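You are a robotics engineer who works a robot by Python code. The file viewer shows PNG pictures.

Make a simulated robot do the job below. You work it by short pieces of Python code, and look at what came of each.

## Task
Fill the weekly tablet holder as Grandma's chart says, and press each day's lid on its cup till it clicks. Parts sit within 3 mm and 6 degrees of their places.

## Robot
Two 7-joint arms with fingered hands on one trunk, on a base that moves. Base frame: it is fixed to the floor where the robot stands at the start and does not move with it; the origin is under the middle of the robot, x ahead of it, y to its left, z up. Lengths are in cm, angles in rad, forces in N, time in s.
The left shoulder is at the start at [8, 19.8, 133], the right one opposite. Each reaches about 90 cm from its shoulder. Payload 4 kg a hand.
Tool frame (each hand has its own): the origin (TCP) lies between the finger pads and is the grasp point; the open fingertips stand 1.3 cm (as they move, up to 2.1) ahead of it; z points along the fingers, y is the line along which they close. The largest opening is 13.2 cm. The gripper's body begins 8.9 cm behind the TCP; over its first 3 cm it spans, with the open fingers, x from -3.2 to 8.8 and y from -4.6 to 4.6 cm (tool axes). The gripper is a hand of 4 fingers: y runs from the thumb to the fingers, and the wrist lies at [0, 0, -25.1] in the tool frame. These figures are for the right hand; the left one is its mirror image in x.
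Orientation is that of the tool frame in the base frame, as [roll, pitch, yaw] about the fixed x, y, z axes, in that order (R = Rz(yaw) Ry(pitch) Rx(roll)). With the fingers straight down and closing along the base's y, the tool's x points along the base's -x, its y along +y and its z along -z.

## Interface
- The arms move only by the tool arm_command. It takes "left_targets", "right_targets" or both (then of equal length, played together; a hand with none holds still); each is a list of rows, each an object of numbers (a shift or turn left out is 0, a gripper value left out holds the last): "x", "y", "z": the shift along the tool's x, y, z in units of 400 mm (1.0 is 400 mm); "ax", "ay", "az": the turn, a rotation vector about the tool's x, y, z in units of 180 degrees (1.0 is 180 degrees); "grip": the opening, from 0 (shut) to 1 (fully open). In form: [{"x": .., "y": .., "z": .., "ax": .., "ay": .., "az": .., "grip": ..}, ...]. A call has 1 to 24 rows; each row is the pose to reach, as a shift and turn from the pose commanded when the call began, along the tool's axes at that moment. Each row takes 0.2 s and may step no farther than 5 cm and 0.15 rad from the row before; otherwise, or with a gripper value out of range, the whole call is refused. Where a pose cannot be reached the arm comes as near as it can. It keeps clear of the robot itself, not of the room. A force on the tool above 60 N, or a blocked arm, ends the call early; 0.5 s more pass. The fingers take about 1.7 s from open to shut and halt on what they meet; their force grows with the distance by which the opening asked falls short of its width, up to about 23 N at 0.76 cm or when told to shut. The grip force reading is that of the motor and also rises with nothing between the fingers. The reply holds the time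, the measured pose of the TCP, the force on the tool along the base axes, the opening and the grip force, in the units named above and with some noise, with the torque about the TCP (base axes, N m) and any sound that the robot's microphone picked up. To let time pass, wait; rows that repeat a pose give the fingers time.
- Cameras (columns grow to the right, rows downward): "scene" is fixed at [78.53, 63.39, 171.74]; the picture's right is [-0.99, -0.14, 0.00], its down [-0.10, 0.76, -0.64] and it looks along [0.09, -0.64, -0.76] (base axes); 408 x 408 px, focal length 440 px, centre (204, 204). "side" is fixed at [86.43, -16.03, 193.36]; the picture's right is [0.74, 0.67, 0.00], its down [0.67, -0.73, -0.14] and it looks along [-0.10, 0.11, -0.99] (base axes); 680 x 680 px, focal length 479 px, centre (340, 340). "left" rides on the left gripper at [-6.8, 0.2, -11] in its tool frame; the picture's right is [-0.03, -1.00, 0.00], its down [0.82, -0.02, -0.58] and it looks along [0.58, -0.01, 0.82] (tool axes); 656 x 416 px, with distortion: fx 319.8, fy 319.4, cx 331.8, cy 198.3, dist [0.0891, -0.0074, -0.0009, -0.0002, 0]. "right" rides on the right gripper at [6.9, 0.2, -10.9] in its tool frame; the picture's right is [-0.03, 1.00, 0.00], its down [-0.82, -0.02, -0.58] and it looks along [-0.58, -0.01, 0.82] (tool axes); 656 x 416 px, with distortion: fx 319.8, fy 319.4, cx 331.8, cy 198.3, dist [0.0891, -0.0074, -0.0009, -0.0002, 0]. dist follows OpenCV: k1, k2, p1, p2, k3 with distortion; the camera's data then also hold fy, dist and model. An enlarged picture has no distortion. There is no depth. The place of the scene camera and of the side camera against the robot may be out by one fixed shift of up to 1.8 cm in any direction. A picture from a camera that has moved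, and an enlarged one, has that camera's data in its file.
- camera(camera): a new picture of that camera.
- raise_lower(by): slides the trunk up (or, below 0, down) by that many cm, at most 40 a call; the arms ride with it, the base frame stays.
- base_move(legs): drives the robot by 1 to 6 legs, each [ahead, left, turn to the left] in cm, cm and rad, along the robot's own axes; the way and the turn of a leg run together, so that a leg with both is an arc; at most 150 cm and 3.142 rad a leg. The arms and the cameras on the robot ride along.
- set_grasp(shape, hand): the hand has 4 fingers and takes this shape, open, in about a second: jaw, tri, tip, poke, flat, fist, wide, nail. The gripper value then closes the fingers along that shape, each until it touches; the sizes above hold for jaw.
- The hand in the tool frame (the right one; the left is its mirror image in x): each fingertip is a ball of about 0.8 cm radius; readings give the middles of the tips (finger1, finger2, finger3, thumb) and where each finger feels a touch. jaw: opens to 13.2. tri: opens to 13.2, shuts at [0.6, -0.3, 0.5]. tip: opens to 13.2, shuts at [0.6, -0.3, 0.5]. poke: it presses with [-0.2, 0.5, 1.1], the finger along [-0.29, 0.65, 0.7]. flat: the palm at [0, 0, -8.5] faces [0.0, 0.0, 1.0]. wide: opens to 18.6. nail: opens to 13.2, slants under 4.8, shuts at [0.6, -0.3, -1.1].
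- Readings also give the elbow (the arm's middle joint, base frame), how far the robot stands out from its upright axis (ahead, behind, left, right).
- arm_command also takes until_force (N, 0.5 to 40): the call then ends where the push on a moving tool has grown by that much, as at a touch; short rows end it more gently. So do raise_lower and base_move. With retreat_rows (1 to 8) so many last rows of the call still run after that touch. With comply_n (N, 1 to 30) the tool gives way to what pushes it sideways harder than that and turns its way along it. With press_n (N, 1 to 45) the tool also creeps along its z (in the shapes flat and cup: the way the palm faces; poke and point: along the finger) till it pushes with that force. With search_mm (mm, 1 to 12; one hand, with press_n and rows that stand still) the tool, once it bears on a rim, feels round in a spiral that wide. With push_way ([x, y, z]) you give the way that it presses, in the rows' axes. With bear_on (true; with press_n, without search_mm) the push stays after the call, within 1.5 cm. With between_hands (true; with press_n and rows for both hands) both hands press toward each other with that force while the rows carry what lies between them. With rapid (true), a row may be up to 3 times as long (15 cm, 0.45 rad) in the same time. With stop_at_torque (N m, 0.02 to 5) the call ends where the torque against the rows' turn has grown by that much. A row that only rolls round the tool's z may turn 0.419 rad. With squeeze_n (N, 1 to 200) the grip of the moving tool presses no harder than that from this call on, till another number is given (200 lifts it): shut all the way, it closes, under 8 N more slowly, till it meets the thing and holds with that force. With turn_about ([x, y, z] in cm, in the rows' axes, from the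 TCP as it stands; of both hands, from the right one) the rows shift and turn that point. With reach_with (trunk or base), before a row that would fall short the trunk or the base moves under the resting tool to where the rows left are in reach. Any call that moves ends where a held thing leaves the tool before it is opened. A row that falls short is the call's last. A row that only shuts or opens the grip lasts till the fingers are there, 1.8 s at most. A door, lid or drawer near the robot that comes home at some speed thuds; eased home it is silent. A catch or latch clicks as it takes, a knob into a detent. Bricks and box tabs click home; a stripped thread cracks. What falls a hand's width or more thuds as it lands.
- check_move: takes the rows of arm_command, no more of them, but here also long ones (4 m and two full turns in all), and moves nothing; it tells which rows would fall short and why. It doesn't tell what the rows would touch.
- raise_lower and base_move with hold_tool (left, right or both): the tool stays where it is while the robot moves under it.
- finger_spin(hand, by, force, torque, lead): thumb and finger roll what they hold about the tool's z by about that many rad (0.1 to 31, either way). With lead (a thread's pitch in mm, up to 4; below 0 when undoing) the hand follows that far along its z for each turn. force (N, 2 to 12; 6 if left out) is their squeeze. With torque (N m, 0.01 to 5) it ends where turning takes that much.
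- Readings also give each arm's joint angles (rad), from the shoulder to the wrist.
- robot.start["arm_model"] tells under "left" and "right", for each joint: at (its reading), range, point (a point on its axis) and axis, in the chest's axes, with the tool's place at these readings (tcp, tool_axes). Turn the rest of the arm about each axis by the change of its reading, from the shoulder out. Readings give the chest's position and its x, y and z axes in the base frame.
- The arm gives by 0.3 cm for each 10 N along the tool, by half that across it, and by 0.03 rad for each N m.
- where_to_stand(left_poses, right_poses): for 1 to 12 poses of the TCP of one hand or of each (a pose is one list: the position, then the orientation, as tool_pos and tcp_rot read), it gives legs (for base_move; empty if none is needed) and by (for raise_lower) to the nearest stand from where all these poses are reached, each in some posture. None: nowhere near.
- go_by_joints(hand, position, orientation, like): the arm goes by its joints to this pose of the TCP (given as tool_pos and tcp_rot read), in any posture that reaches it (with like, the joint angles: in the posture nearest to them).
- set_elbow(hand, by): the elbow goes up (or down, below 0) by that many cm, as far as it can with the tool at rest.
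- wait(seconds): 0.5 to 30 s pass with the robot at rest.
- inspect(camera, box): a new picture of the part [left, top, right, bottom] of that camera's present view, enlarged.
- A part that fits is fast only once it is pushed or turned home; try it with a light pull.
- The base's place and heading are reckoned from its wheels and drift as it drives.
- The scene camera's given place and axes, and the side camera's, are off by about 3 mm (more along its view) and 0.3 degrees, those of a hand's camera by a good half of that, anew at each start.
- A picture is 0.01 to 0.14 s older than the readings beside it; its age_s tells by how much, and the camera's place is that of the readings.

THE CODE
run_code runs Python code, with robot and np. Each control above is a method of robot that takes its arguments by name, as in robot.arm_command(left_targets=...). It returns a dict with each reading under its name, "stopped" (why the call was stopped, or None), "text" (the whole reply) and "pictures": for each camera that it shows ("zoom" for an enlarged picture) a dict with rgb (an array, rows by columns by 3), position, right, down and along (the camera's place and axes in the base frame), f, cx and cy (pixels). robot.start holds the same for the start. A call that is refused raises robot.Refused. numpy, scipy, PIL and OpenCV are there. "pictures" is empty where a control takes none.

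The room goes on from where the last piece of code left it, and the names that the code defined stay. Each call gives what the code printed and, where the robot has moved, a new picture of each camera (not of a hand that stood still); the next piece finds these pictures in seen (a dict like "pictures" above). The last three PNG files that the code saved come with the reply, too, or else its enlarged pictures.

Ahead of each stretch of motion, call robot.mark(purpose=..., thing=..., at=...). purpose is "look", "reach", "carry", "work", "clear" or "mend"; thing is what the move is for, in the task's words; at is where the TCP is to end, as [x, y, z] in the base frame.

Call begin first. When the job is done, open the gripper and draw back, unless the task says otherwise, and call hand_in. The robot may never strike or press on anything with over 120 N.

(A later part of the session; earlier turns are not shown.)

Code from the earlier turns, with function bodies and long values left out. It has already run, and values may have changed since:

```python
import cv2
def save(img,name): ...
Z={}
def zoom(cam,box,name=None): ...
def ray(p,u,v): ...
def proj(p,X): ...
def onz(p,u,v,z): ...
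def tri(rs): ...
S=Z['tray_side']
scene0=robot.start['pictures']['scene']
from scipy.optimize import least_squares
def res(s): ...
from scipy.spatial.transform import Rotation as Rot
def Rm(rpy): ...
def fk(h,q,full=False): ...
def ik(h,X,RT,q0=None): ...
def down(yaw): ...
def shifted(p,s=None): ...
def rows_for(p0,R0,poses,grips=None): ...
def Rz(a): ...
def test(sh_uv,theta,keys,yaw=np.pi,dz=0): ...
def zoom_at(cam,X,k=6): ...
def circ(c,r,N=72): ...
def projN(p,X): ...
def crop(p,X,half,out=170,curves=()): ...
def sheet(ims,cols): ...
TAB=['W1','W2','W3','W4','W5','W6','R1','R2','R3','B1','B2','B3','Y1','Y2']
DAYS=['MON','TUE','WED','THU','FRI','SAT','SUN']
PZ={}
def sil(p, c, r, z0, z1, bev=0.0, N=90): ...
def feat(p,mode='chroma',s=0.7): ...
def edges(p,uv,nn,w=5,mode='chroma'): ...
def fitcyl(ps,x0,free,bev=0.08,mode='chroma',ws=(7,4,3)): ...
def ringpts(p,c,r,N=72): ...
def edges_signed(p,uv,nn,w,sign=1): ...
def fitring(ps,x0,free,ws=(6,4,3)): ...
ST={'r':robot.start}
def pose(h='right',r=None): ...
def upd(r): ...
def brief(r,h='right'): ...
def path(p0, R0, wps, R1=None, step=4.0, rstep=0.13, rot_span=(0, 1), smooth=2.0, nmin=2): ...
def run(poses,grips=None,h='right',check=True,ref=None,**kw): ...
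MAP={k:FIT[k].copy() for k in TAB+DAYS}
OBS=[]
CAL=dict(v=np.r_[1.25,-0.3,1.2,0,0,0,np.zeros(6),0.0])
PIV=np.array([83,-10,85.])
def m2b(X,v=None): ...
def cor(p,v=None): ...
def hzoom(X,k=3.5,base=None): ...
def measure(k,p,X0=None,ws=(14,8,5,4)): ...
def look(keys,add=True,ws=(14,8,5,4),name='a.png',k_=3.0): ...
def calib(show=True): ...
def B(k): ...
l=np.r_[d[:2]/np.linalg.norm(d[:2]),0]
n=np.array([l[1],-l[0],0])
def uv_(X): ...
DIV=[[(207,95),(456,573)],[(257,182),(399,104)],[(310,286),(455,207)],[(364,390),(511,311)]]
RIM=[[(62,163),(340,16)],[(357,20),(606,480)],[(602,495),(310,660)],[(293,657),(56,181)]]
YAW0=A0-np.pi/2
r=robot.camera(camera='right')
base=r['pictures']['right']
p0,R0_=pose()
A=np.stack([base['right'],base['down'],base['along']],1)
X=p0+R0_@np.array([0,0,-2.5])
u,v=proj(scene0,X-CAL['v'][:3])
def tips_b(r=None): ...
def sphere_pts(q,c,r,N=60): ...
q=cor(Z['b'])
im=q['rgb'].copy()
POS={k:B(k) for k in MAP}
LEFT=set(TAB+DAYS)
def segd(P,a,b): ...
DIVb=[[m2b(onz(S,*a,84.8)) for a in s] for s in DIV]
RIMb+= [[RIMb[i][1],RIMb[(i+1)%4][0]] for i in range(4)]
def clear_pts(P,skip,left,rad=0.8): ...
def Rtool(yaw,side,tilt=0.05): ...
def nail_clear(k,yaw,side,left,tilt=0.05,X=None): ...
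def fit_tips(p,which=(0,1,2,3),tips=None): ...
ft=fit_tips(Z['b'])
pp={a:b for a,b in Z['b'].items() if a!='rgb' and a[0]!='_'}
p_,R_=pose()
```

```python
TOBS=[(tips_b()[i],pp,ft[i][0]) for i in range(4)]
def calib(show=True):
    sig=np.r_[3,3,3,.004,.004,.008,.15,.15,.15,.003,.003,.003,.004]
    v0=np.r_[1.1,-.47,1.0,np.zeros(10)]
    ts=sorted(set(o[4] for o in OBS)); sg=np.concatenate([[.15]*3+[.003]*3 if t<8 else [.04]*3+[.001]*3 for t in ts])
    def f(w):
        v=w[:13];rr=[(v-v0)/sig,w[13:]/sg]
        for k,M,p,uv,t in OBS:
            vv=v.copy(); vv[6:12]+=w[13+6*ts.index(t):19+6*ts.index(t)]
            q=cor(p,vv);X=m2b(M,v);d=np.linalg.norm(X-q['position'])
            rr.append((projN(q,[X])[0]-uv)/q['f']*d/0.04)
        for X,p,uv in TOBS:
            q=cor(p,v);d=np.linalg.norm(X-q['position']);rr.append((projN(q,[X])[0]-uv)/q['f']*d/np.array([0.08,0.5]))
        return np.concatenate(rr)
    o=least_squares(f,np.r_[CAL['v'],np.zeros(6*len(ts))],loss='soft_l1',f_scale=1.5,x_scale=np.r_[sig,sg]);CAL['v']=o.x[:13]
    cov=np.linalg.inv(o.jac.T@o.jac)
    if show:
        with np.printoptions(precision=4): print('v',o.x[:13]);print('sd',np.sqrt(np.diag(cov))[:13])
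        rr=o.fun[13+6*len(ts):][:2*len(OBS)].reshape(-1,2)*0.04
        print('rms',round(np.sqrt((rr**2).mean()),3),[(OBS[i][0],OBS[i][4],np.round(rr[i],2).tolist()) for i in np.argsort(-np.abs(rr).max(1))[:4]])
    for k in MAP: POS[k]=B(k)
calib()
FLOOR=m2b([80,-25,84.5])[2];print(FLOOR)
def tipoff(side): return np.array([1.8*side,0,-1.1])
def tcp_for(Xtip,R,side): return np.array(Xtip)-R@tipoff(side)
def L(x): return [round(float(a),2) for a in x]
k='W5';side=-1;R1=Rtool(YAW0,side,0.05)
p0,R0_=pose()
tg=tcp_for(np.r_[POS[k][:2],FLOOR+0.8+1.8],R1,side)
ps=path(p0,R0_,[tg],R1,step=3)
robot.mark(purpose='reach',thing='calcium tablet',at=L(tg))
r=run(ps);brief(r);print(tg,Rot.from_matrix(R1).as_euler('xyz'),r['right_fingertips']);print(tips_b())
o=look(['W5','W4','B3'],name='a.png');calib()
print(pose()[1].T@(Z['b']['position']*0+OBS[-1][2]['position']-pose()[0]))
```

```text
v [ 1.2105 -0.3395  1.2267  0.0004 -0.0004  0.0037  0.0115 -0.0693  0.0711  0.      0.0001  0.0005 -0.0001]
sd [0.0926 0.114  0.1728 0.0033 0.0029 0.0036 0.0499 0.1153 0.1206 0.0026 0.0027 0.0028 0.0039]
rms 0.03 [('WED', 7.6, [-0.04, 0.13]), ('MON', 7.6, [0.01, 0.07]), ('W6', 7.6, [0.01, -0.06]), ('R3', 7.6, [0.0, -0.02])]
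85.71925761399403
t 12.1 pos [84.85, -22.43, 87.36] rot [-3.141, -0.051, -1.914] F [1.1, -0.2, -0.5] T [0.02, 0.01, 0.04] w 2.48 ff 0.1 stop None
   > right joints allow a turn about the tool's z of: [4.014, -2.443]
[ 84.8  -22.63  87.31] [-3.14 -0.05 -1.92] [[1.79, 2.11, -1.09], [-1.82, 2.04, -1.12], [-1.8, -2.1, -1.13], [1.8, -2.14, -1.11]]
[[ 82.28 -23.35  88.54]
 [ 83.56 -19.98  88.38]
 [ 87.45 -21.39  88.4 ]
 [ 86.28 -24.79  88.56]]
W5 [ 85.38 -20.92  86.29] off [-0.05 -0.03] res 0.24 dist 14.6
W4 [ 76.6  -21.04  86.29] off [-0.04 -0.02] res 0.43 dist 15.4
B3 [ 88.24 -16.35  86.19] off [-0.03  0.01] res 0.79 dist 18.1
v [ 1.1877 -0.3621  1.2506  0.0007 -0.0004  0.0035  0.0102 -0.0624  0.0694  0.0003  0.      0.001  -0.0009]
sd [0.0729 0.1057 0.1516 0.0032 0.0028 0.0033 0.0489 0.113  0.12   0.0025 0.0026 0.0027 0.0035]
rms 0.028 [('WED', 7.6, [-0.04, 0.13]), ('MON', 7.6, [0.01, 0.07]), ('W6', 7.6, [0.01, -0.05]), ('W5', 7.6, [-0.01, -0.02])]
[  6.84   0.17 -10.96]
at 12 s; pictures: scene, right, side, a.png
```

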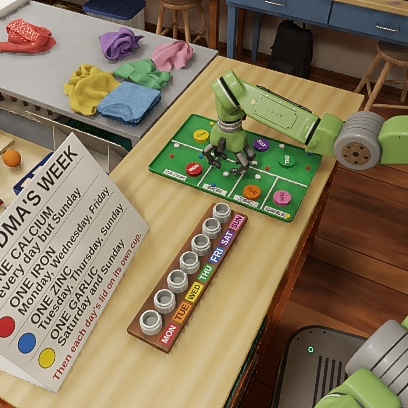

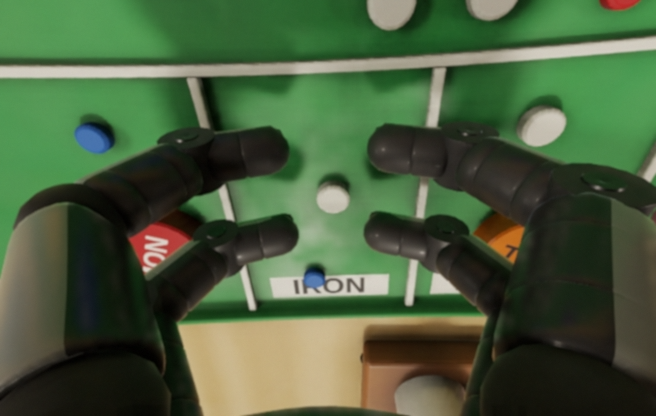

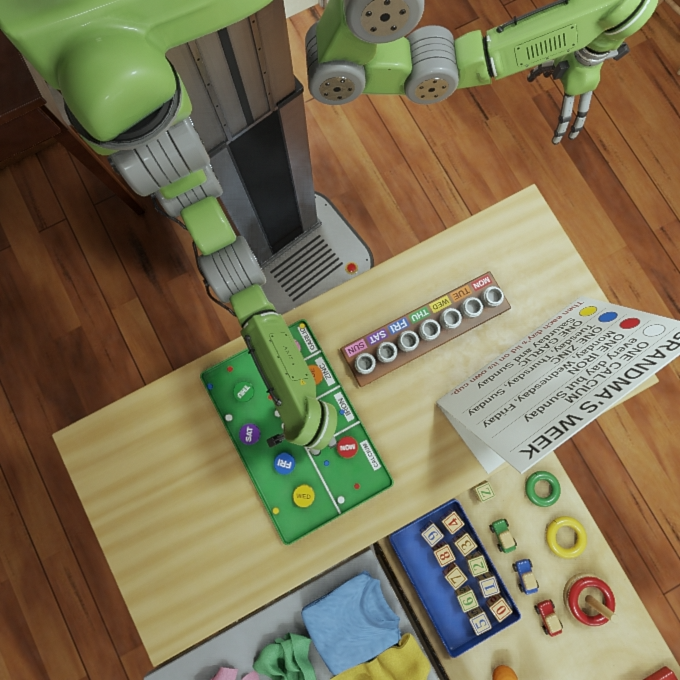

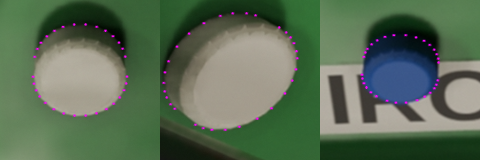

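```python
LOG=[]
CAMT=np.array([6.83,0.21,-11.0]); MOUNT=np.array([[-0.0261,-0.8164,-0.5769],[0.9996,-0.0213,-0.0152],[0.0003,-0.5771,0.8167]])
def campose(log=True):
    pic=robot.camera(camera='right')['pictures']['right'];A=np.stack([pic['right'],pic['down'],pic['along']],1)
    R=Rot.from_matrix(A@MOUNT.T).as_matrix();p=pic['position']-R@CAMT
    pr,Rr_=pose()
    if log: LOG.append((ST['r']['clock'],Rr_.T@(p-pr),Rot.from_matrix(Rr_.T@R).as_rotvec()))
    return p,R
def here():
    p,R=campose();pr,Rr_=pose()
    return (2*p+pr)/3,Rr_@Rot.from_rotvec(0.5*Rot.from_matrix(Rr_.T@R).as_rotvec()).as_matrix()
def still(nrows=2,grip=None): return [dict(x=0.,y=0.,z=0.,**({} if grip is None else {'grip':float(grip)})) for _ in range(nrows)]
p0,R0_=here();print(p0,LOG[-1])
X=(o['W5']+POS['W5'])/2
tg=tcp_for(np.r_[X[:2],FLOOR+0.8+0.4],R1,side)
mid=np.r_[tg[:2],(tg[2]+p0[2])/2]
r=run([(mid,R1),(tg,R1)],ref=(p0,R0_));brief(r);print(tg)
r=upd(robot.arm_command(right_targets=still(3),press_n=3));brief(r);print(r['right_fingertips'],tips_b())
zoom('right',[200,100,460,265],'b')
r=upd(robot.arm_command(right_targets=still(1,0),press_n=3,squeeze_n=5));brief(r);print(r['right_fingertips'],tips_b())
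zoom('right',[200,100,460,265],'c')
```

```text
[ 84.88 -22.44  87.34] (12.1, array([-0.  , -0.05,  0.04]), array([ 0., -0.,  0.]))
t 13.0 pos [84.78, -22.78, 85.85] rot [-3.137, -0.051, -1.915] F [-0.2, -0.5, 0.2] T [0.01, 0.0, 0.01] w 2.48 ff 0.1 stop None
   > right joints allow a turn about the tool's z of: [4.014, -2.443]
[ 84.76 -22.65  85.91]
t 14.1 pos [84.82, -22.83, 85.42] rot [-3.139, -0.051, -1.915] F [-0.3, 0.9, -0.5] T [0.01, 0.0, 0.0] w 2.48 ff 0.1 stop None
   > right_mean force: [-0.01, -0.08, 0.01]
   > right joints allow a turn about the tool's z of: [4.014, -2.443]
[[1.79, 2.11, -1.09], [-1.82, 2.04, -1.12], [-1.8, -2.1, -1.13], [1.8, -2.14, -1.11]] [[ 82.25 -23.75  86.59]
 [ 83.53 -20.38  86.44]
 [ 87.42 -21.79  86.46]
 [ 86.24 -25.19  86.63]]
t 15.9 pos [84.76, -22.81, 85.38] rot [-3.137, -0.051, -1.915] F [1.5, 0.7, 0.9] T [0.01, -0.02, -0.02] w 0.39 ff 5.3 stop None
   > right_touch: [-, [-2.06, 0.6, -0.66], [-2.0, -0.82, -0.73], -]
   > right joints allow a turn about the tool's z of: [4.014, -2.443]
[[1.8, 0.46, -1.09], [-1.81, 1.22, -1.18], [-1.87, -1.32, -1.15], [1.82, -0.7, -1.11]] [[ 83.73 -24.29  86.56]
 [ 84.24 -20.64  86.46]
 [ 86.65 -21.44  86.44]
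 [ 84.82 -24.7   86.58]]
at 16 s; pictures: scene, right, side, b.png, c.png
```

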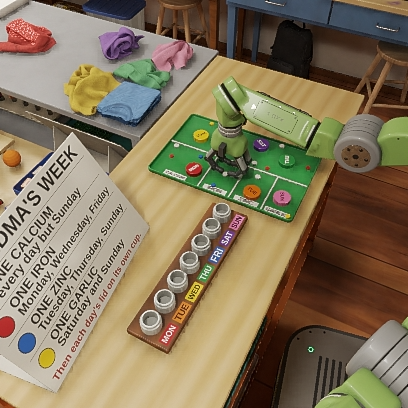

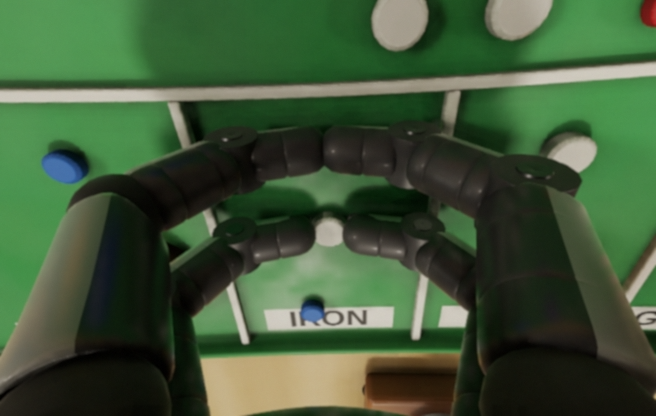

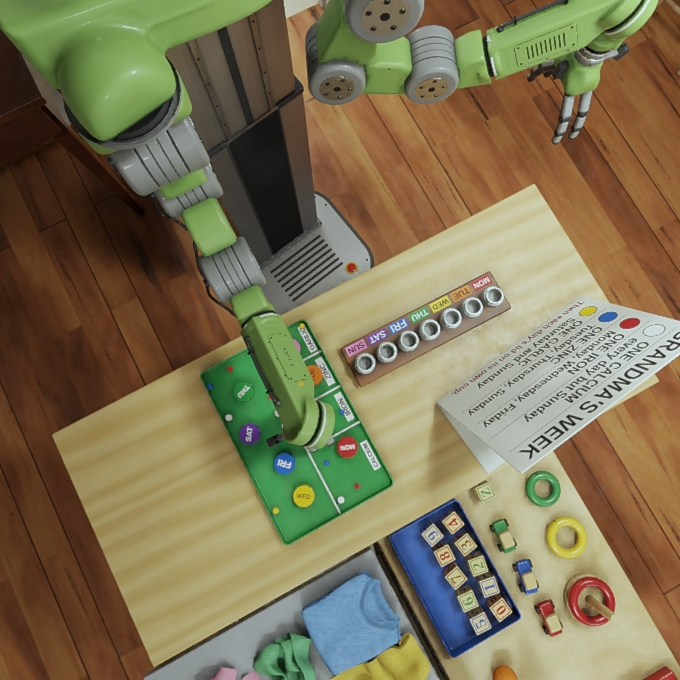

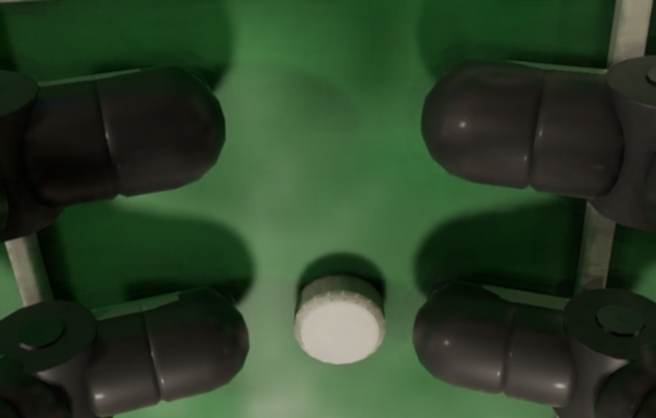

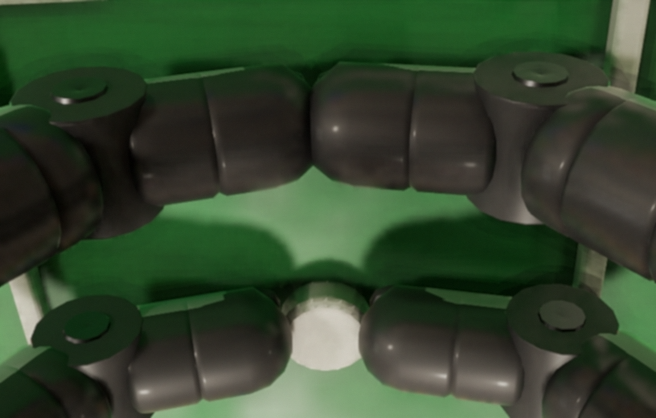

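```python
zoom('right',[276,195,386,265],'a')
X=POS['W5']; p=zoom_at('scene',X-CAL['v'][:3]+[0,0,1]); save(cv2.resize(p['rgb'],None,fx=2,fy=2,interpolation=cv2.INTER_CUBIC),'b.png')
p0,R0_=here();print(p0,LOG[-1])
for t in ([-2.06, 0.6, -0.66], [-2.0, -0.82, -0.73]): print(p0+R0_@np.array(t))
o=look(['B2','B3','W4'],name='c.png');calib()
print(m2b([80,-25,84.5]))
q=cor(Z['b'])
x,e=fitcyl([q],[*POS['W5'],.77,.57],[0,1],ws=(14,8,5));print(x,R0_.T@(x[:3]-p0))
```

```text
[ 84.77 -22.86  85.37] (15.9, array([ 0.06, -0.04,  0.01]), array([-0., -0.,  0.]))
[ 84.91 -20.69  85.93]
[ 86.22 -21.22  86.01]
B2 [ 93.22 -27.06  86.2 ] off [-0.08 -0.15] res 0.54 dist 15.2
B3 [ 88.21 -16.58  86.21] off [-0.03 -0.2 ] res 0.47 dist 17.2
W4 [ 76.67 -21.2   86.31] off [ 0.05 -0.16] res 0.28 dist 14.1
v [ 1.2181 -0.3831  1.2195  0.0006 -0.0001  0.0018  0.0135 -0.0493  0.0648  0.0007 -0.0003  0.0015  0.    ]
sd [0.0684 0.1022 0.1451 0.0029 0.0026 0.0032 0.0486 0.1111 0.1193 0.0024 0.0025 0.0027 0.0033]
rms 0.026 [('WED', 7.6, [-0.04, 0.13]), ('MON', 7.6, [0.0, 0.07]), ('W6', 7.6, [0.01, -0.05]), ('W5', 7.6, [-0.01, -0.02])]
[ 81.25 -25.39  85.71]
[ 85.41 -20.78  86.28   0.77   0.57] [-2.12  0.09 -1.02]
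at 16 s; pictures: a.png, b.png, c.png
```

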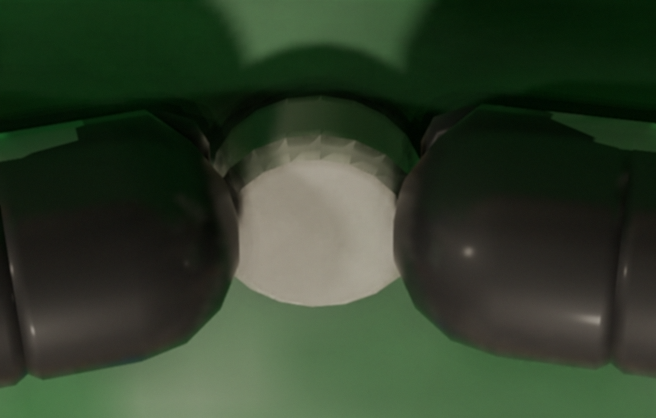

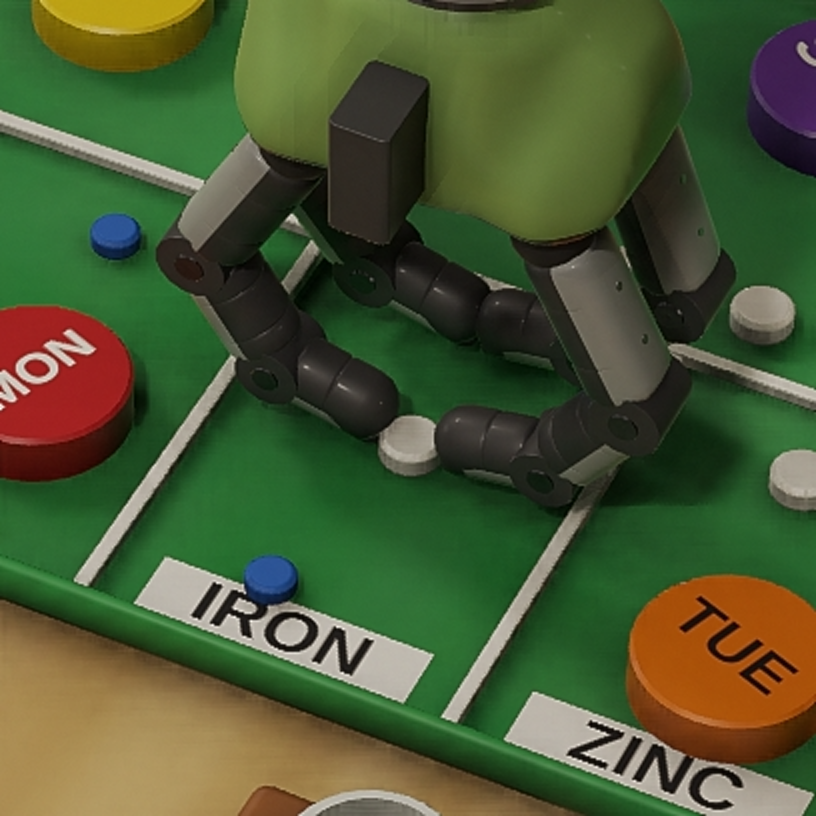

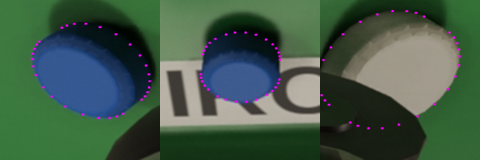

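```python
robot.mark(purpose='mend',thing='calcium tablet',at=L(pose()[0]+[0.08,0.22,-0.2]))
rows=[dict(x=0.,y=0.,z=0.,grip=2.5/13.2),dict(x=-0.22/40,y=0.,z=0.,grip=2.5/13.2)]
r=upd(robot.arm_command(right_targets=rows));brief(r)
r=upd(robot.arm_command(right_targets=still(6),press_n=3));brief(r);print(r['right_fingertips'],tips_b())
p0,R0_=here();print(p0,LOG[-1])
zoom('right',[246,170,416,278],'b')
o=look(['W5','B2','B3'],name='c.png',add=False)
```

```text
t 17.5 pos [84.93, -22.5, 85.37] rot [-3.137, -0.051, -1.915] F [-0.4, 0.1, 0.4] T [-0.01, 0.0, -0.01] w 2.46 ff 0.0 stop None
   > right joints allow a turn about the tool's z of: [4.014, -2.443]
t 19.0 pos [84.93, -22.5, 85.32] rot [-3.137, -0.048, -1.915] F [-1.0, -1.0, 4.2] T [0.1, 0.0, 0.04] w 2.47 ff 0.0 stop None
   > right_mean force: [-0.6, -0.27, 2.49]
   > right_touch: [-, [-2.3, 1.47, -0.31], [-2.32, -1.54, -0.31], -]
   > right joints allow a turn about the tool's z of: [4.014, -2.443]
[[1.83, 1.96, -1.06], [-1.83, 1.94, -1.12], [-1.82, -2.04, -1.05], [1.77, -1.95, -1.07]] [[ 82.48 -23.51  86.46]
 [ 83.73 -20.07  86.34]
 [ 87.48 -21.43  86.29]
 [ 86.18 -24.77  86.48]]
[ 84.84 -22.53  85.36] (19.0, array([ 0.09,  0.11, -0.06]), array([ 0., -0., -0.]))
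W5 [ 85.44 -20.87  86.28] off [0.03 0.07] res 0.35 dist 13.1
B2 [ 93.35 -26.93  86.17] off [0.04 0.04] res 0.46 dist 15.1
B3 [ 88.21 -16.25  86.18] off [-0.06  0.16] res 0.67 dist 16.9
at 19 s; pictures: scene, right, side, b.png, c.png
```

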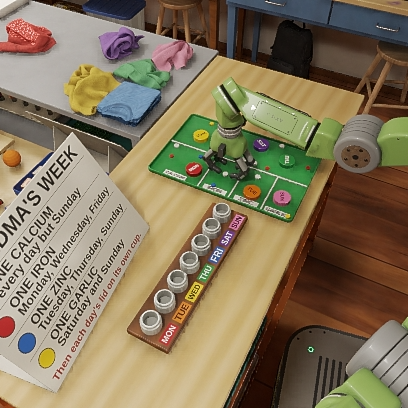

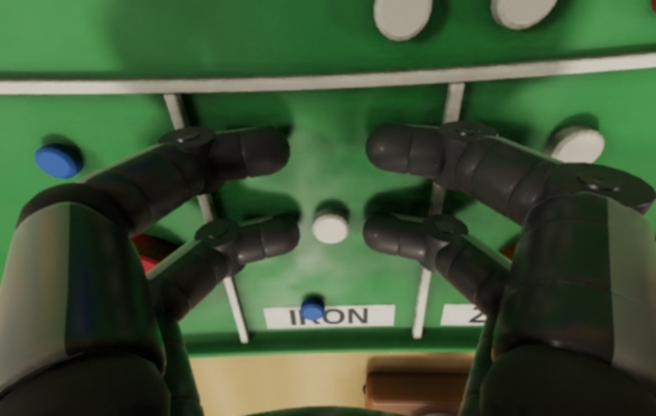

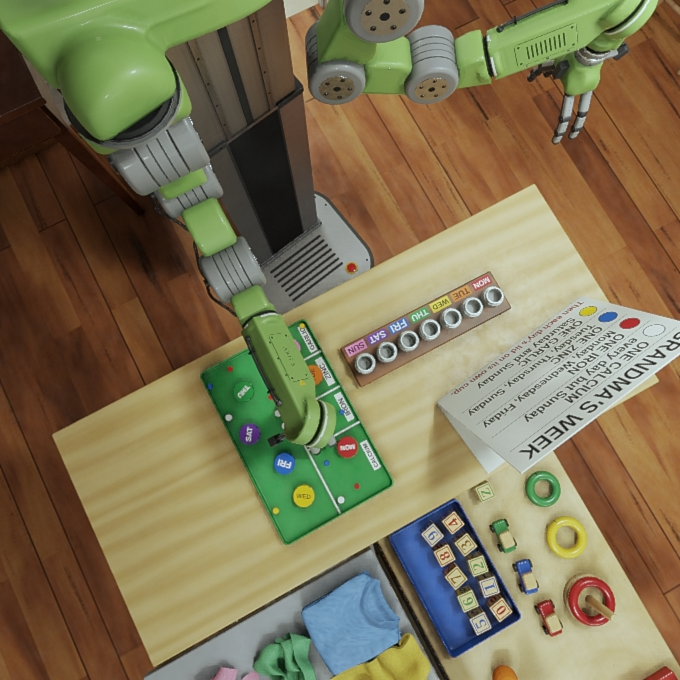

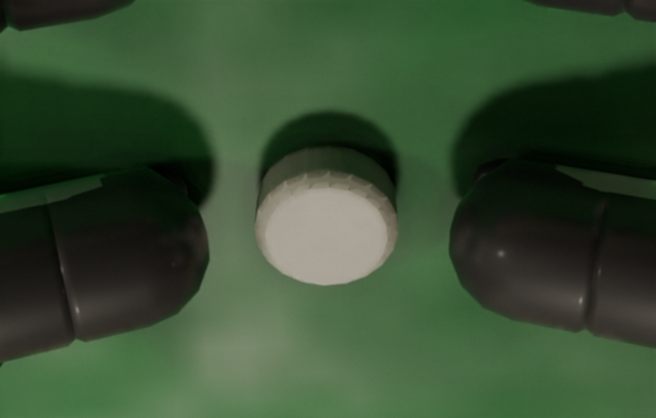

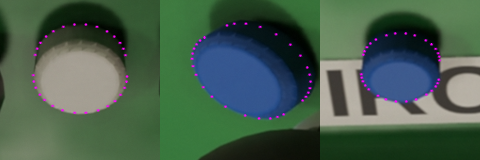

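```python
robot.mark(purpose='reach',thing='calcium tablet',at=L(pose()[0]))
r=upd(robot.arm_command(right_targets=still(1,0),press_n=3,squeeze_n=5));brief(r);print(r['right_fingertips'])
zoom('right',[246,170,416,278],'b')
p0,R0_=here()
cup='cMON'
robot.mark(purpose='carry',thing="calcium tablet to Monday's cup",at=L(tcp_for(POS[cup]+[0,0,1.2],R1,side)))
r=run([(p0+[0,0,0.8*i],R1) for i in (1,2,3)],ref=(p0,R1));brief(r);print(r['right_fingertips'])
zoom('right',[246,170,416,278],'c')
```

```text
t 20.9 pos [84.79, -22.59, 85.23] rot [-3.137, -0.048, -1.915] F [0.6, 0.2, 1.4] T [0.07, -0.03, 0.0] w 0.43 ff 5.3 stop None
   > right_touch: [-, [-1.75, 0.77, -0.84], [-1.8, -0.77, -0.81], -]
   > right joints allow a turn about the tool's z of: [4.014, -2.443]
[[1.71, 0.4, -1.05], [-1.71, 1.3, -1.2], [-1.78, -1.31, -1.3], [1.8, -0.79, -1.09]]
t 23.4 pos [84.76, -22.71, 87.54] rot [-3.136, -0.052, -1.914] F [-0.4, 0.2, -1.2] T [-0.01, 0.0, -0.03] w 0.36 ff 5.0 stop None
   > right_touch: [-, [-1.78, 0.76, -0.45], [-1.8, -0.69, -0.5], -]
   > right joints allow a turn about the tool's z of: [4.189, -2.269]
[[1.71, 0.4, -1.05], [-1.71, 1.3, -1.2], [-1.77, -1.26, -1.21], [1.8, -0.79, -1.09]]
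at 23 s; pictures: scene, right, side, b.png, c.png
```

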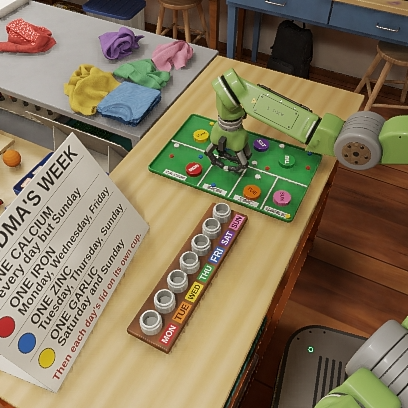

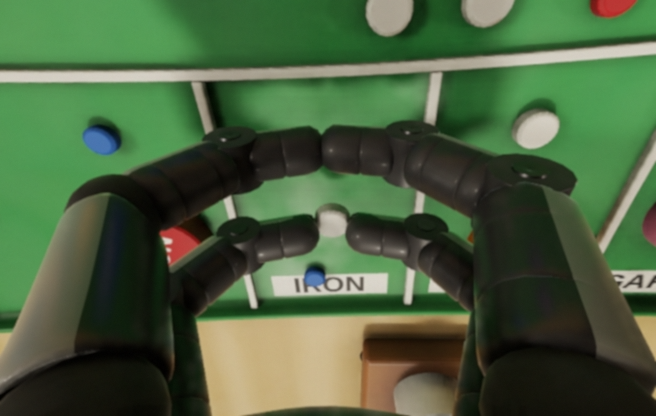

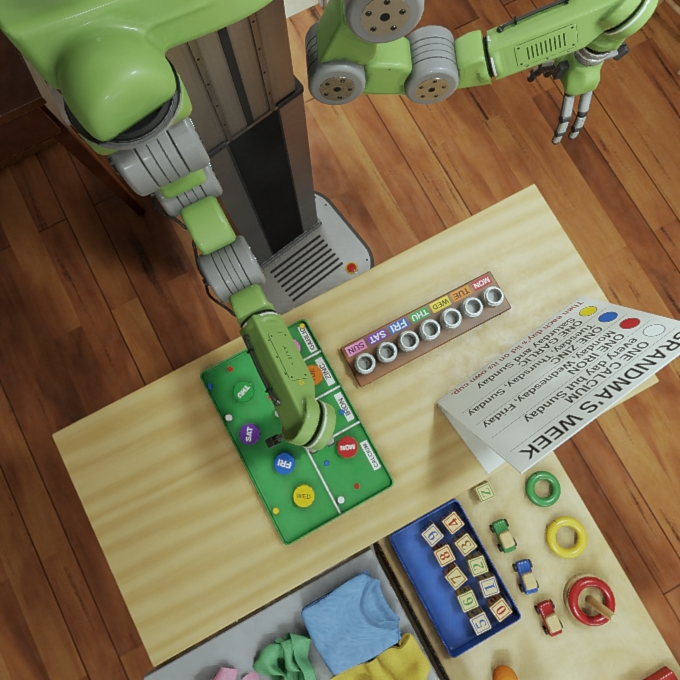

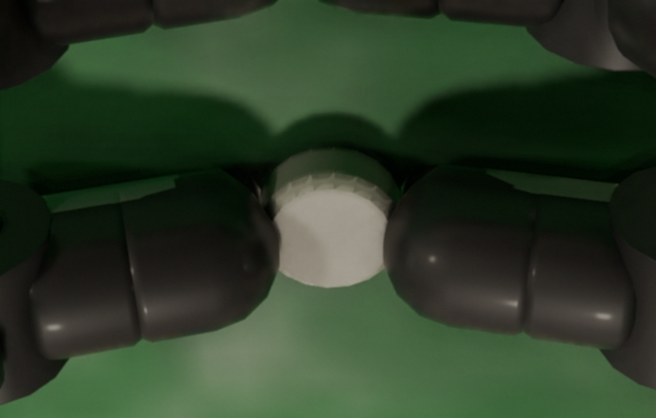

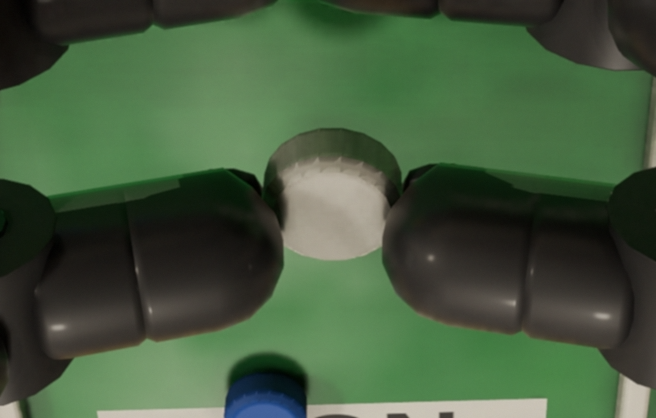

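```python
ZOBS=[(np.r_[MAP['W5'][:2],84.5],85.53)]
def calib(show=True):
    sig=np.r_[3,3,3,.004,.004,.008,.15,.15,.15,.003,.003,.003,.004]
    v0=np.r_[1.1,-.47,1.0,np.zeros(10)]
    ts=sorted(set(o[4] for o in OBS)); sg=np.concatenate([[.15]*3+[.003]*3 if t<8 else [.07]*3+[.0012]*3 for t in ts])
    ti={t:i for i,t in enumerate(ts)}
    def f(w):
        v=w[:13];rr=[(v-v0)/sig,w[13:]/sg]
        for k,M,p,uv,t in OBS:
            vv=v.copy(); vv[6:12]+=w[13+6*ti[t]:19+6*ti[t]]
            q=cor(p,vv);X=m2b(M,v);d=np.linalg.norm(X-q['position'])
            rr.append((projN(q,[X])[0]-uv)/q['f']*d/0.04)
        for X,p,uv in TOBS:
            q=cor(p,v);d=np.linalg.norm(X-q['position']);rr.append((projN(q,[X])[0]-uv)/q['f']*d/np.array([0.12,0.5]))
        for M,z in ZOBS: rr.append([(m2b(M,v)[2]-z)/0.07])
        return np.concatenate(rr)
    o=least_squares(f,np.r_[CAL['v'],np.zeros(6*len(ts))],loss='soft_l1',f_scale=1.5,x_scale=np.r_[sig,sg],max_nfev=12);CAL['v']=o.x[:13]
    cov=np.linalg.inv(o.jac.T@o.jac)
    if show:
        with np.printoptions(precision=4): print('v',o.x[:13]);print('sd',np.sqrt(np.diag(cov))[:13])
        rr=o.fun[13+6*len(ts):][:2*len(OBS)].reshape(-1,2)*0.04
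        print('rms',round(np.sqrt((rr**2).mean()),3),[(OBS[i][0],OBS[i][4],np.round(rr[i],2).tolist()) for i in np.argsort(-np.abs(rr).max(1))[:4]])
    for k in MAP:
        if k not in MOVED: POS[k]=B(k)
MOVED=set()
calib();print(POS['W5'],POS['cMON'])
LEFT.discard('W5')
p0,R0_=here()
tg=tcp_for(POS[cup]+[0,0,0.8+2.0],R1,side)
d=tg-p0;d[2]=0;d/=np.linalg.norm(d)
ps=path(p0,R1,[p0+d*8+[0,0,tg[2]+0.8-p0[2]],tg-d*5+[0,0,0.8],tg],R1,step=3.6,smooth=3)
print(len(ps))
r=run(ps,ref=(p0,R1));brief(r);print(tg)
o=look(['cMON','cTUE'],name='a.png',add=False,ws=(20,10,5))
zoom('right',[216,130,446,276],'b')
```

```text
v [ 1.2009 -0.3705  1.0698  0.0007 -0.      0.0026  0.0164 -0.1196  0.1565  0.0007 -0.      0.001   0.0013]
sd [0.0833 0.1099 0.0758 0.0029 0.0026 0.0033 0.059  0.0995 0.0971 0.0024 0.0025 0.0027 0.0035]
rms 0.026 [('WED', 7.6, [-0.04, 0.13]), ('MON', 7.6, [0.0, 0.07]), ('W6', 7.6, [0.01, -0.05]), ('W5', 7.6, [-0.01, -0.02])]
[ 85.41 -20.94  86.13] [95.94 25.64 90.27]
19
t 28.3 pos [95.44, 23.8, 91.96] rot [-3.136, -0.052, -1.914] F [-0.1, 0.0, 0.1] T [0.0, 0.04, 0.02] w 0.33 ff 5.3 stop None
   > right_touch: [-, [-1.73, 0.77, -0.52], [-1.68, -0.68, -0.38], -]
   > right joints allow a turn about the tool's z of: [2.793, -3.316]
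[95.32 23.89 92.06]
cMON [96.09 25.61 90.27] off [ 0.14 -0.02] res 0.71 dist 15.3
cTUE [94.1  20.35 90.26] off [ 0.01 -0.17] res 1.29 dist 13.2
at 28 s; pictures: scene, right, side, a.png, b.png
```

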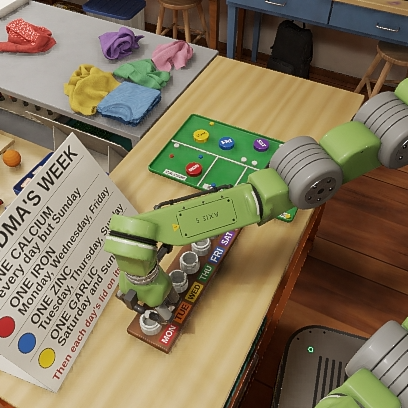

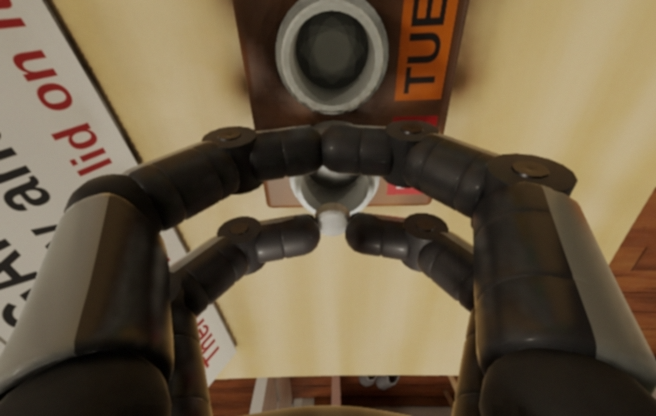

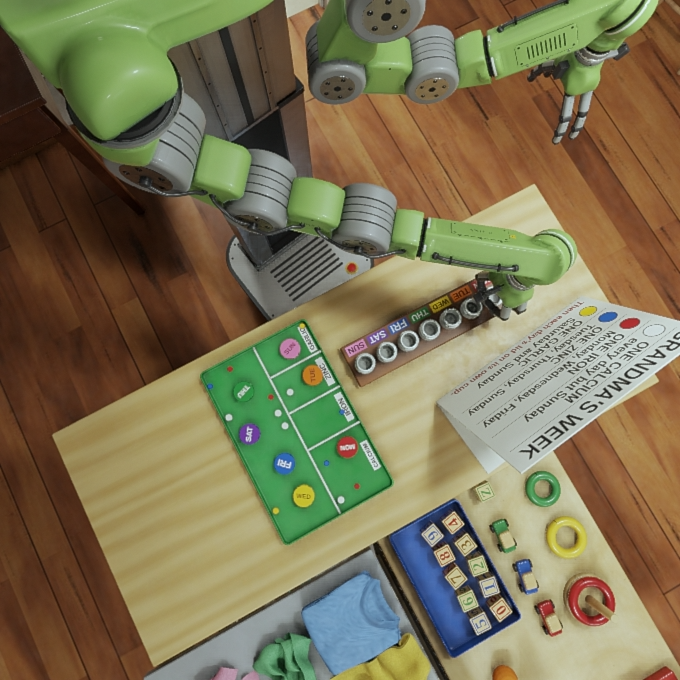

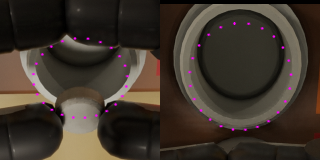

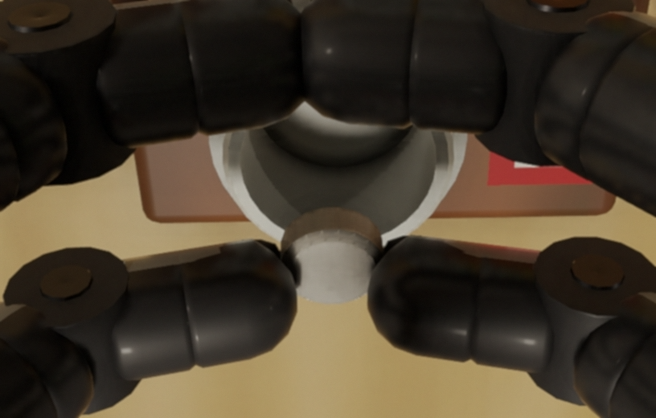

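```python
p=zoom('right',[232,0,432,127],'b');q=cor(p)
im=p['rgb'].copy()
for a in projN(q,circ(POS['cTUE'],1.6))-0.5: cv2.circle(im,(int(round(a[0])),int(round(a[1]))),1,(255,0,255),-1)
best=None
for dv in (-0.6,-0.3,0):
    x,e=fitring([q],[*(POS['cTUE']+l*dv),1.6],[0,1,3],ws=(8,5,3));print(x,x[:3]-POS['cTUE'],e)
    if best is None or e<best[1]: best=(x,e)
for a in projN(q,circ(best[0][:3],best[0][3]))-0.5: cv2.circle(im,(int(round(a[0])),int(round(a[1]))),1,(0,255,0),-1)
save(im,'a.png')
for k in ('cSUN','cTHU','cWED'):
    p=zoom_at('side',MAP[k][:3]);x,e=fitring([p],MAP[k][:4],[0,1]);print(k,x[:2]-MAP[k][:2],e)
print(here(),LOG[-1],ST['r']['chest position'],ST['r']['robot x, y, heading'])
p=zoom_at('scene',MAP['cMON'][:3]+[0,0,1]); save(cv2.resize(p['rgb'],None,fx=2,fy=2,interpolation=cv2.INTER_CUBIC),'c.png')
```

```text
[93.96 20.02 90.26  1.59] [-0.13 -0.5   0.  ] 0.12030491892041156
[94.01 20.2  90.26  1.56] [-0.07 -0.32  0.  ] 0.6319526952330723
[94.13 20.47 90.26  1.61] [ 0.04 -0.05  0.  ] 0.41355448417286217
cSUN [0. 0.] 0.07463249242891837
cTHU [0.   0.01] 0.07923935819059874
cWED [0. 0.] 0.09641690255295676
(array([95.47, 23.82, 92.04]), array([[-0.34, -0.94, -0.01],
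       [-0.94,  0.34, -0.05],
       [ 0.05, -0.  , -1.  ]])) (28.3, array([-0.03, -0.03, -0.12]), array([-0., -0., -0.])) [40.13, 14.07, 133.12] [39.91, 13.73, -0.156]
at 28 s; pictures: b.png, a.png, c.png
```

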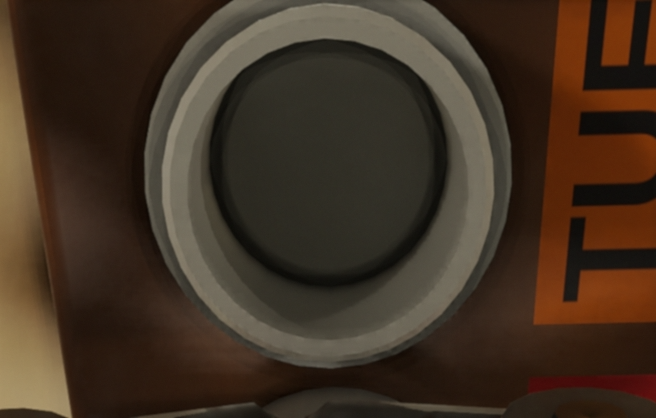

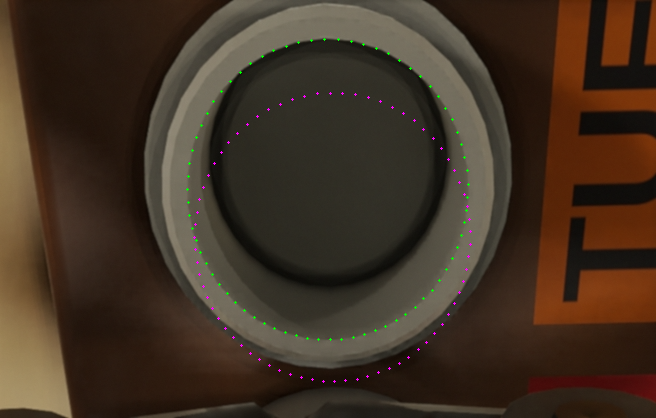

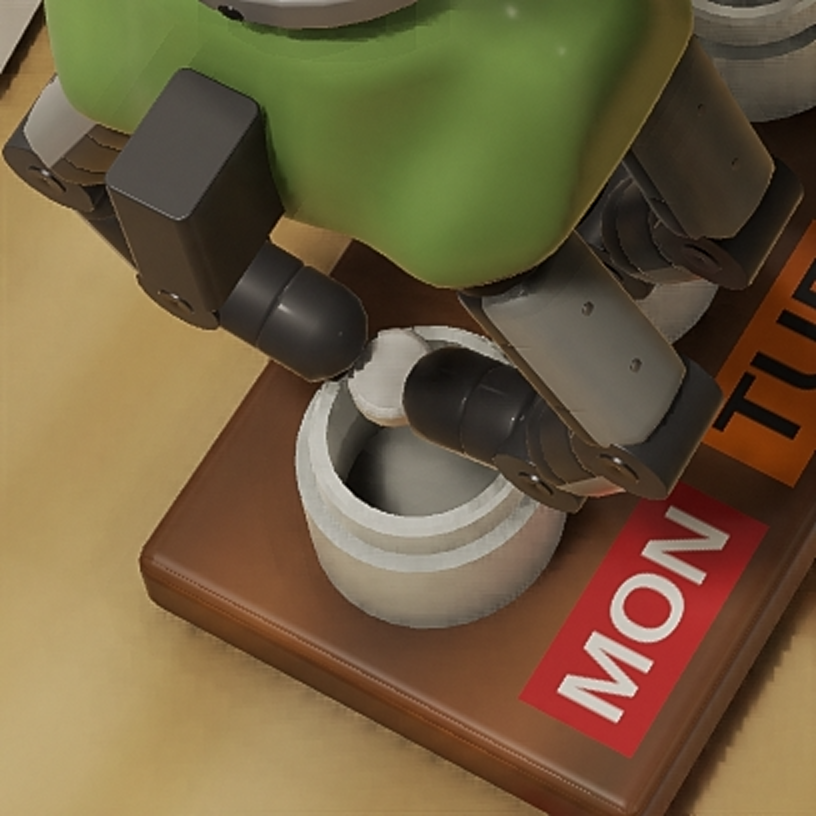

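```python
CUPOBS=[(1,best[0][:2].copy(),0.08)]
def cupfit(show=False):
    # cups lie on a straight, evenly spaced row: fit start and step
    rows=[];rhs=[]
    for i,k in enumerate(DAYS):
        if i in (0,6): rows.append(np.array([1,i])/(0.6 if i==0 else 0.3));rhs.append(B('c'+k)[:2]/(0.6 if i==0 else 0.3))
    rows.append(np.array([0,1])/0.04);rhs.append((B('cSUN')-B('cMON'))[:2]/6/0.04)
    for i,xy,s in CUPOBS: rows.append(np.array([1,i])/s);rhs.append(xy/s)
    a=np.linalg.lstsq(np.array(rows),np.array(rhs),rcond=None)[0]
    for i,k in enumerate(DAYS): POS['c'+k]=np.r_[a[0]+a[1]*i,B('c'+k)[2]];MOVED.add('c'+k)
    if show: print([(i,np.round(xy-a[0]-a[1]*i,2).tolist()) for i,xy,s in CUPOBS],'step',np.linalg.norm(a[1]))
cupfit(True);print([(k,POS['c'+k]-B('c'+k)) for k in DAYS])
p0,R0_=here()
tg=tcp_for(POS[cup]+[0,0,0.8+0.45],R1,side)
r=run([((p0+tg)/2+np.r_[(tg-p0)[:2]*0.3,0],R1),(tg,R1)],ref=(p0,R0_));brief(r);print(tg)
zoom('right',[216,130,446,276],'b')
robot.mark(purpose='clear',thing='calcium tablet',at=L(tg))
r=upd(robot.arm_command(right_targets=still(1,2.6/13.2)));brief(r)
zoom('right',[216,130,446,276],'c')
p=zoom_at('scene',MAP['cMON'][:3]+[0,0,1]); save(p['rgb'],'a.png')
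```

```text
[(1, [-0.01, -0.03])] step 5.419491159238834
[('MON', array([-0.13, -0.49,  0.  ])), ('TUE', array([-0.13, -0.47,  0.  ])), ('WED', array([-0.12, -0.44,  0.  ])), ('THU', array([-0.11, -0.41,  0.  ])), ('FRI', array([-0.11, -0.39,  0.  ])), ('SAT', array([-0.1 , -0.36,  0.  ])), ('SUN', array([-0.09, -0.33,  0.  ]))]
t 29.2 pos [95.07, 23.29, 90.35] rot [-3.141, -0.054, -1.922] F [-0.4, 0.1, 0.2] T [-0.01, -0.01, -0.01] w 0.33 ff 4.8 stop None
   > right_touch: [-, [-1.7, 0.85, -0.47], [-1.7, -0.72, -0.41], -]
   > right joints allow a turn about the tool's z of: [2.793, -3.316]
[95.18 23.4  90.51]
t 30.3 pos [95.05, 23.29, 90.35] rot [-3.141, -0.054, -1.922] F [-0.4, 0.0, 0.0] T [0.02, 0.0, -0.03] w 2.41 ff 0.1 stop None
   > right_mean force: [-0.1, -0.14, 0.1]
   > right joints allow a turn about the tool's z of: [2.793, -3.316]
at 30 s; pictures: scene, right, side, b.png, c.png, a.png
```

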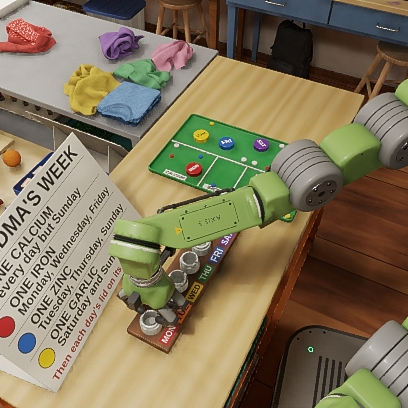

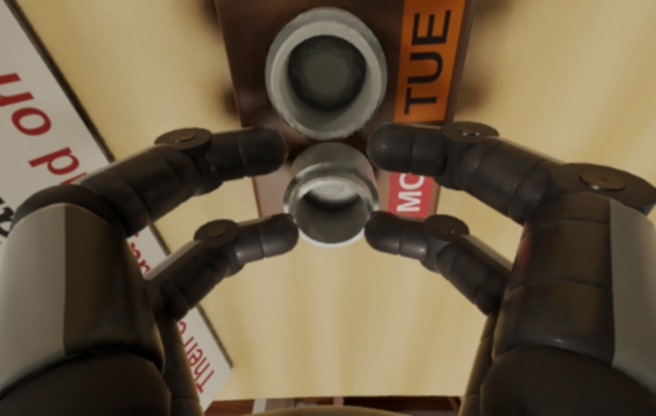

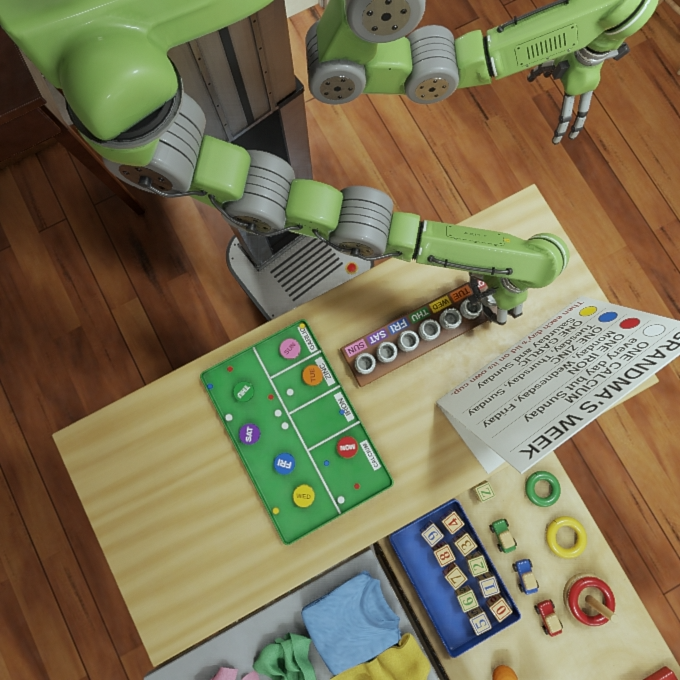

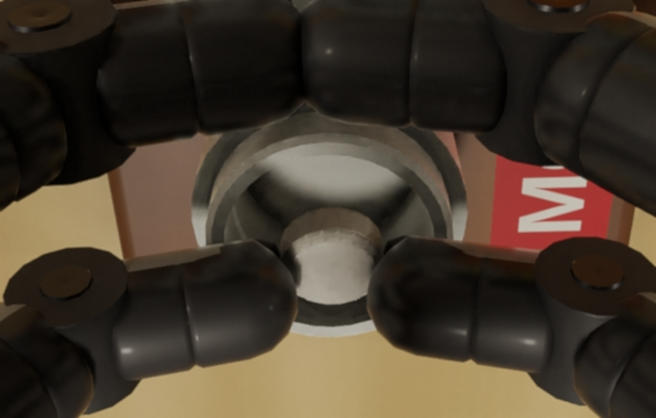

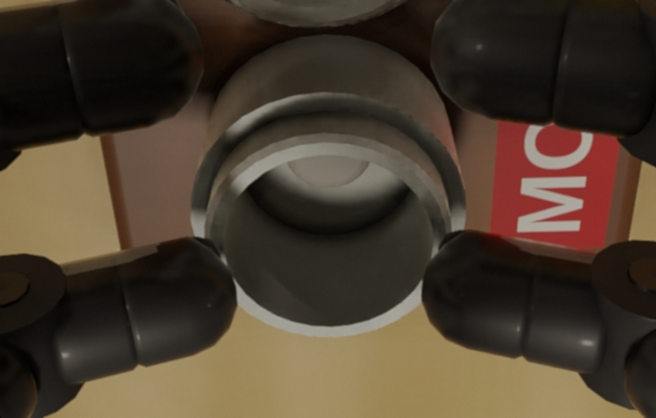

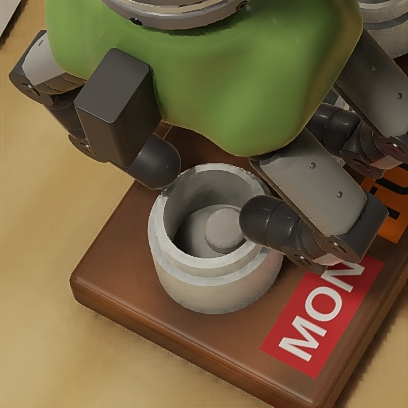

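```python
def cuplook(keys,add=True,name='a.png',sig=0.08):
    base=robot.camera(camera='right')['pictures']['right'];ims=[];out={}
    for k in keys:
        X=POS['c'+k];p=hzoom(X,2.6,base)
        if p is None: continue
        q=cor(p);c=[]
        for dv in (-0.3,-0.15,0,0.15,0.3):
            for du in (-0.15,0.15):
                x,e=fitring([q],[*(X+l*dv+n*du),1.6],[0,1],ws=(10,5,3))
                uv,nn=ringpts(q,x[:3],1.6);ee,g=edges_signed(q,uv,nn,3);ins=(uv[:,0]>3)&(uv[:,0]<652)&(uv[:,1]>3)&(uv[:,1]<413)
                sc=np.sum((np.abs(((ee-uv)*nn).sum(1))<1.0)&(g>2)&ins)/len(uv);c.append((sc,x,e))
        sc,x,e=max(c,key=lambda a:a[0]);out[k]=x[:3]
        print('cup',k,x[:3],'off',x[:2]-X[:2],'score',round(sc,2))
        if add and sc>0.55: CUPOBS.append((DAYS.index(k),x[:2].copy(),sig))
        d=np.linalg.norm(X-q['position']);ims.append(crop(q,x[:3],2.8*q['f']/d,240,[circ(x[:3],1.6,144)]))
    if add: cupfit()
    if ims and name: save(sheet(ims,len(ims)),name)
    return out
cuplook(['MON','TUE']);cupfit(True)
def ortho(p,u0,u1,v0,v1,zmap,res=40):
    # top view in table axes (rows: u grows upward, columns: v grows to the left), from a fixed camera
    us=np.arange(u1,u0,-1/res);vs=np.arange(v1,v0,-1/res);U,V=np.meshgrid(us,vs,indexing='ij')
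    Xb=U.reshape(-1,1)*n+V.reshape(-1,1)*l;v=CAL['v']
    Xb[:,2]=m2b([80,-25,zmap])[2]
    Xm=Rot.from_rotvec(v[3:6]).inv().apply(Xb-PIV-v[:3])/np.array([1+v[12],1+v[12],1])+PIV;Xm[:,2]=zmap
    uv=(projN(p,Xm)-0.5).astype(np.float32)
    im=cv2.remap(np.ascontiguousarray(p['rgb']),uv[:,0].reshape(U.shape),uv[:,1].reshape(U.shape),cv2.INTER_CUBIC)
    for a in range(int(np.ceil(u0)),int(u1)+1):
        y=int((u1-a)*res);cv2.line(im,(0,y),(8,y),(255,255,0),1);cv2.putText(im,str(a),(10,y+4),0,0.35,(255,255,255),1)
    for a in range(int(np.ceil(v0)),int(v1)+1):
        x=int((v1-a)*res);cv2.line(im,(x,0),(x,8),(255,255,0),1);cv2.putText(im,str(a),(x-6,20),0,0.35,(255,255,255),1)
    return im
ims=[]
for k,box in dict(B1=(64.5,72.5,-12,-4),Y1=(64.5,72.5,10.5,18.5),Y2=(97,105,-12,-4),W6=(101.5,109.5,1.5,9.5)).items():
    for i in (0,1): ims.append(ortho(PZ[k][i],*box,85.3,40)[:320,:320])
    print(k,uv_(POS[k]))
save(sheet([ims[i] for i in (0,2,4,6,1,3,5,7)],4),'b.png')
```

```text
cup MON [95.62 25.24 90.27] off [-0.19  0.09] score 0.71
cup TUE [93.79 20.16 90.26] off [-0.17  0.1 ] score 0.89
[(1, [0.11, -0.09]), (0, [-0.06, 0.02]), (1, [-0.06, 0.04])] step 5.420487268811216
B1 [69.69 -9.23]
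Y1 [66.99 15.49]
Y2 [100.78  -8.12]
W6 [105.29   5.54]
at 30 s; pictures: a.png, b.png
```

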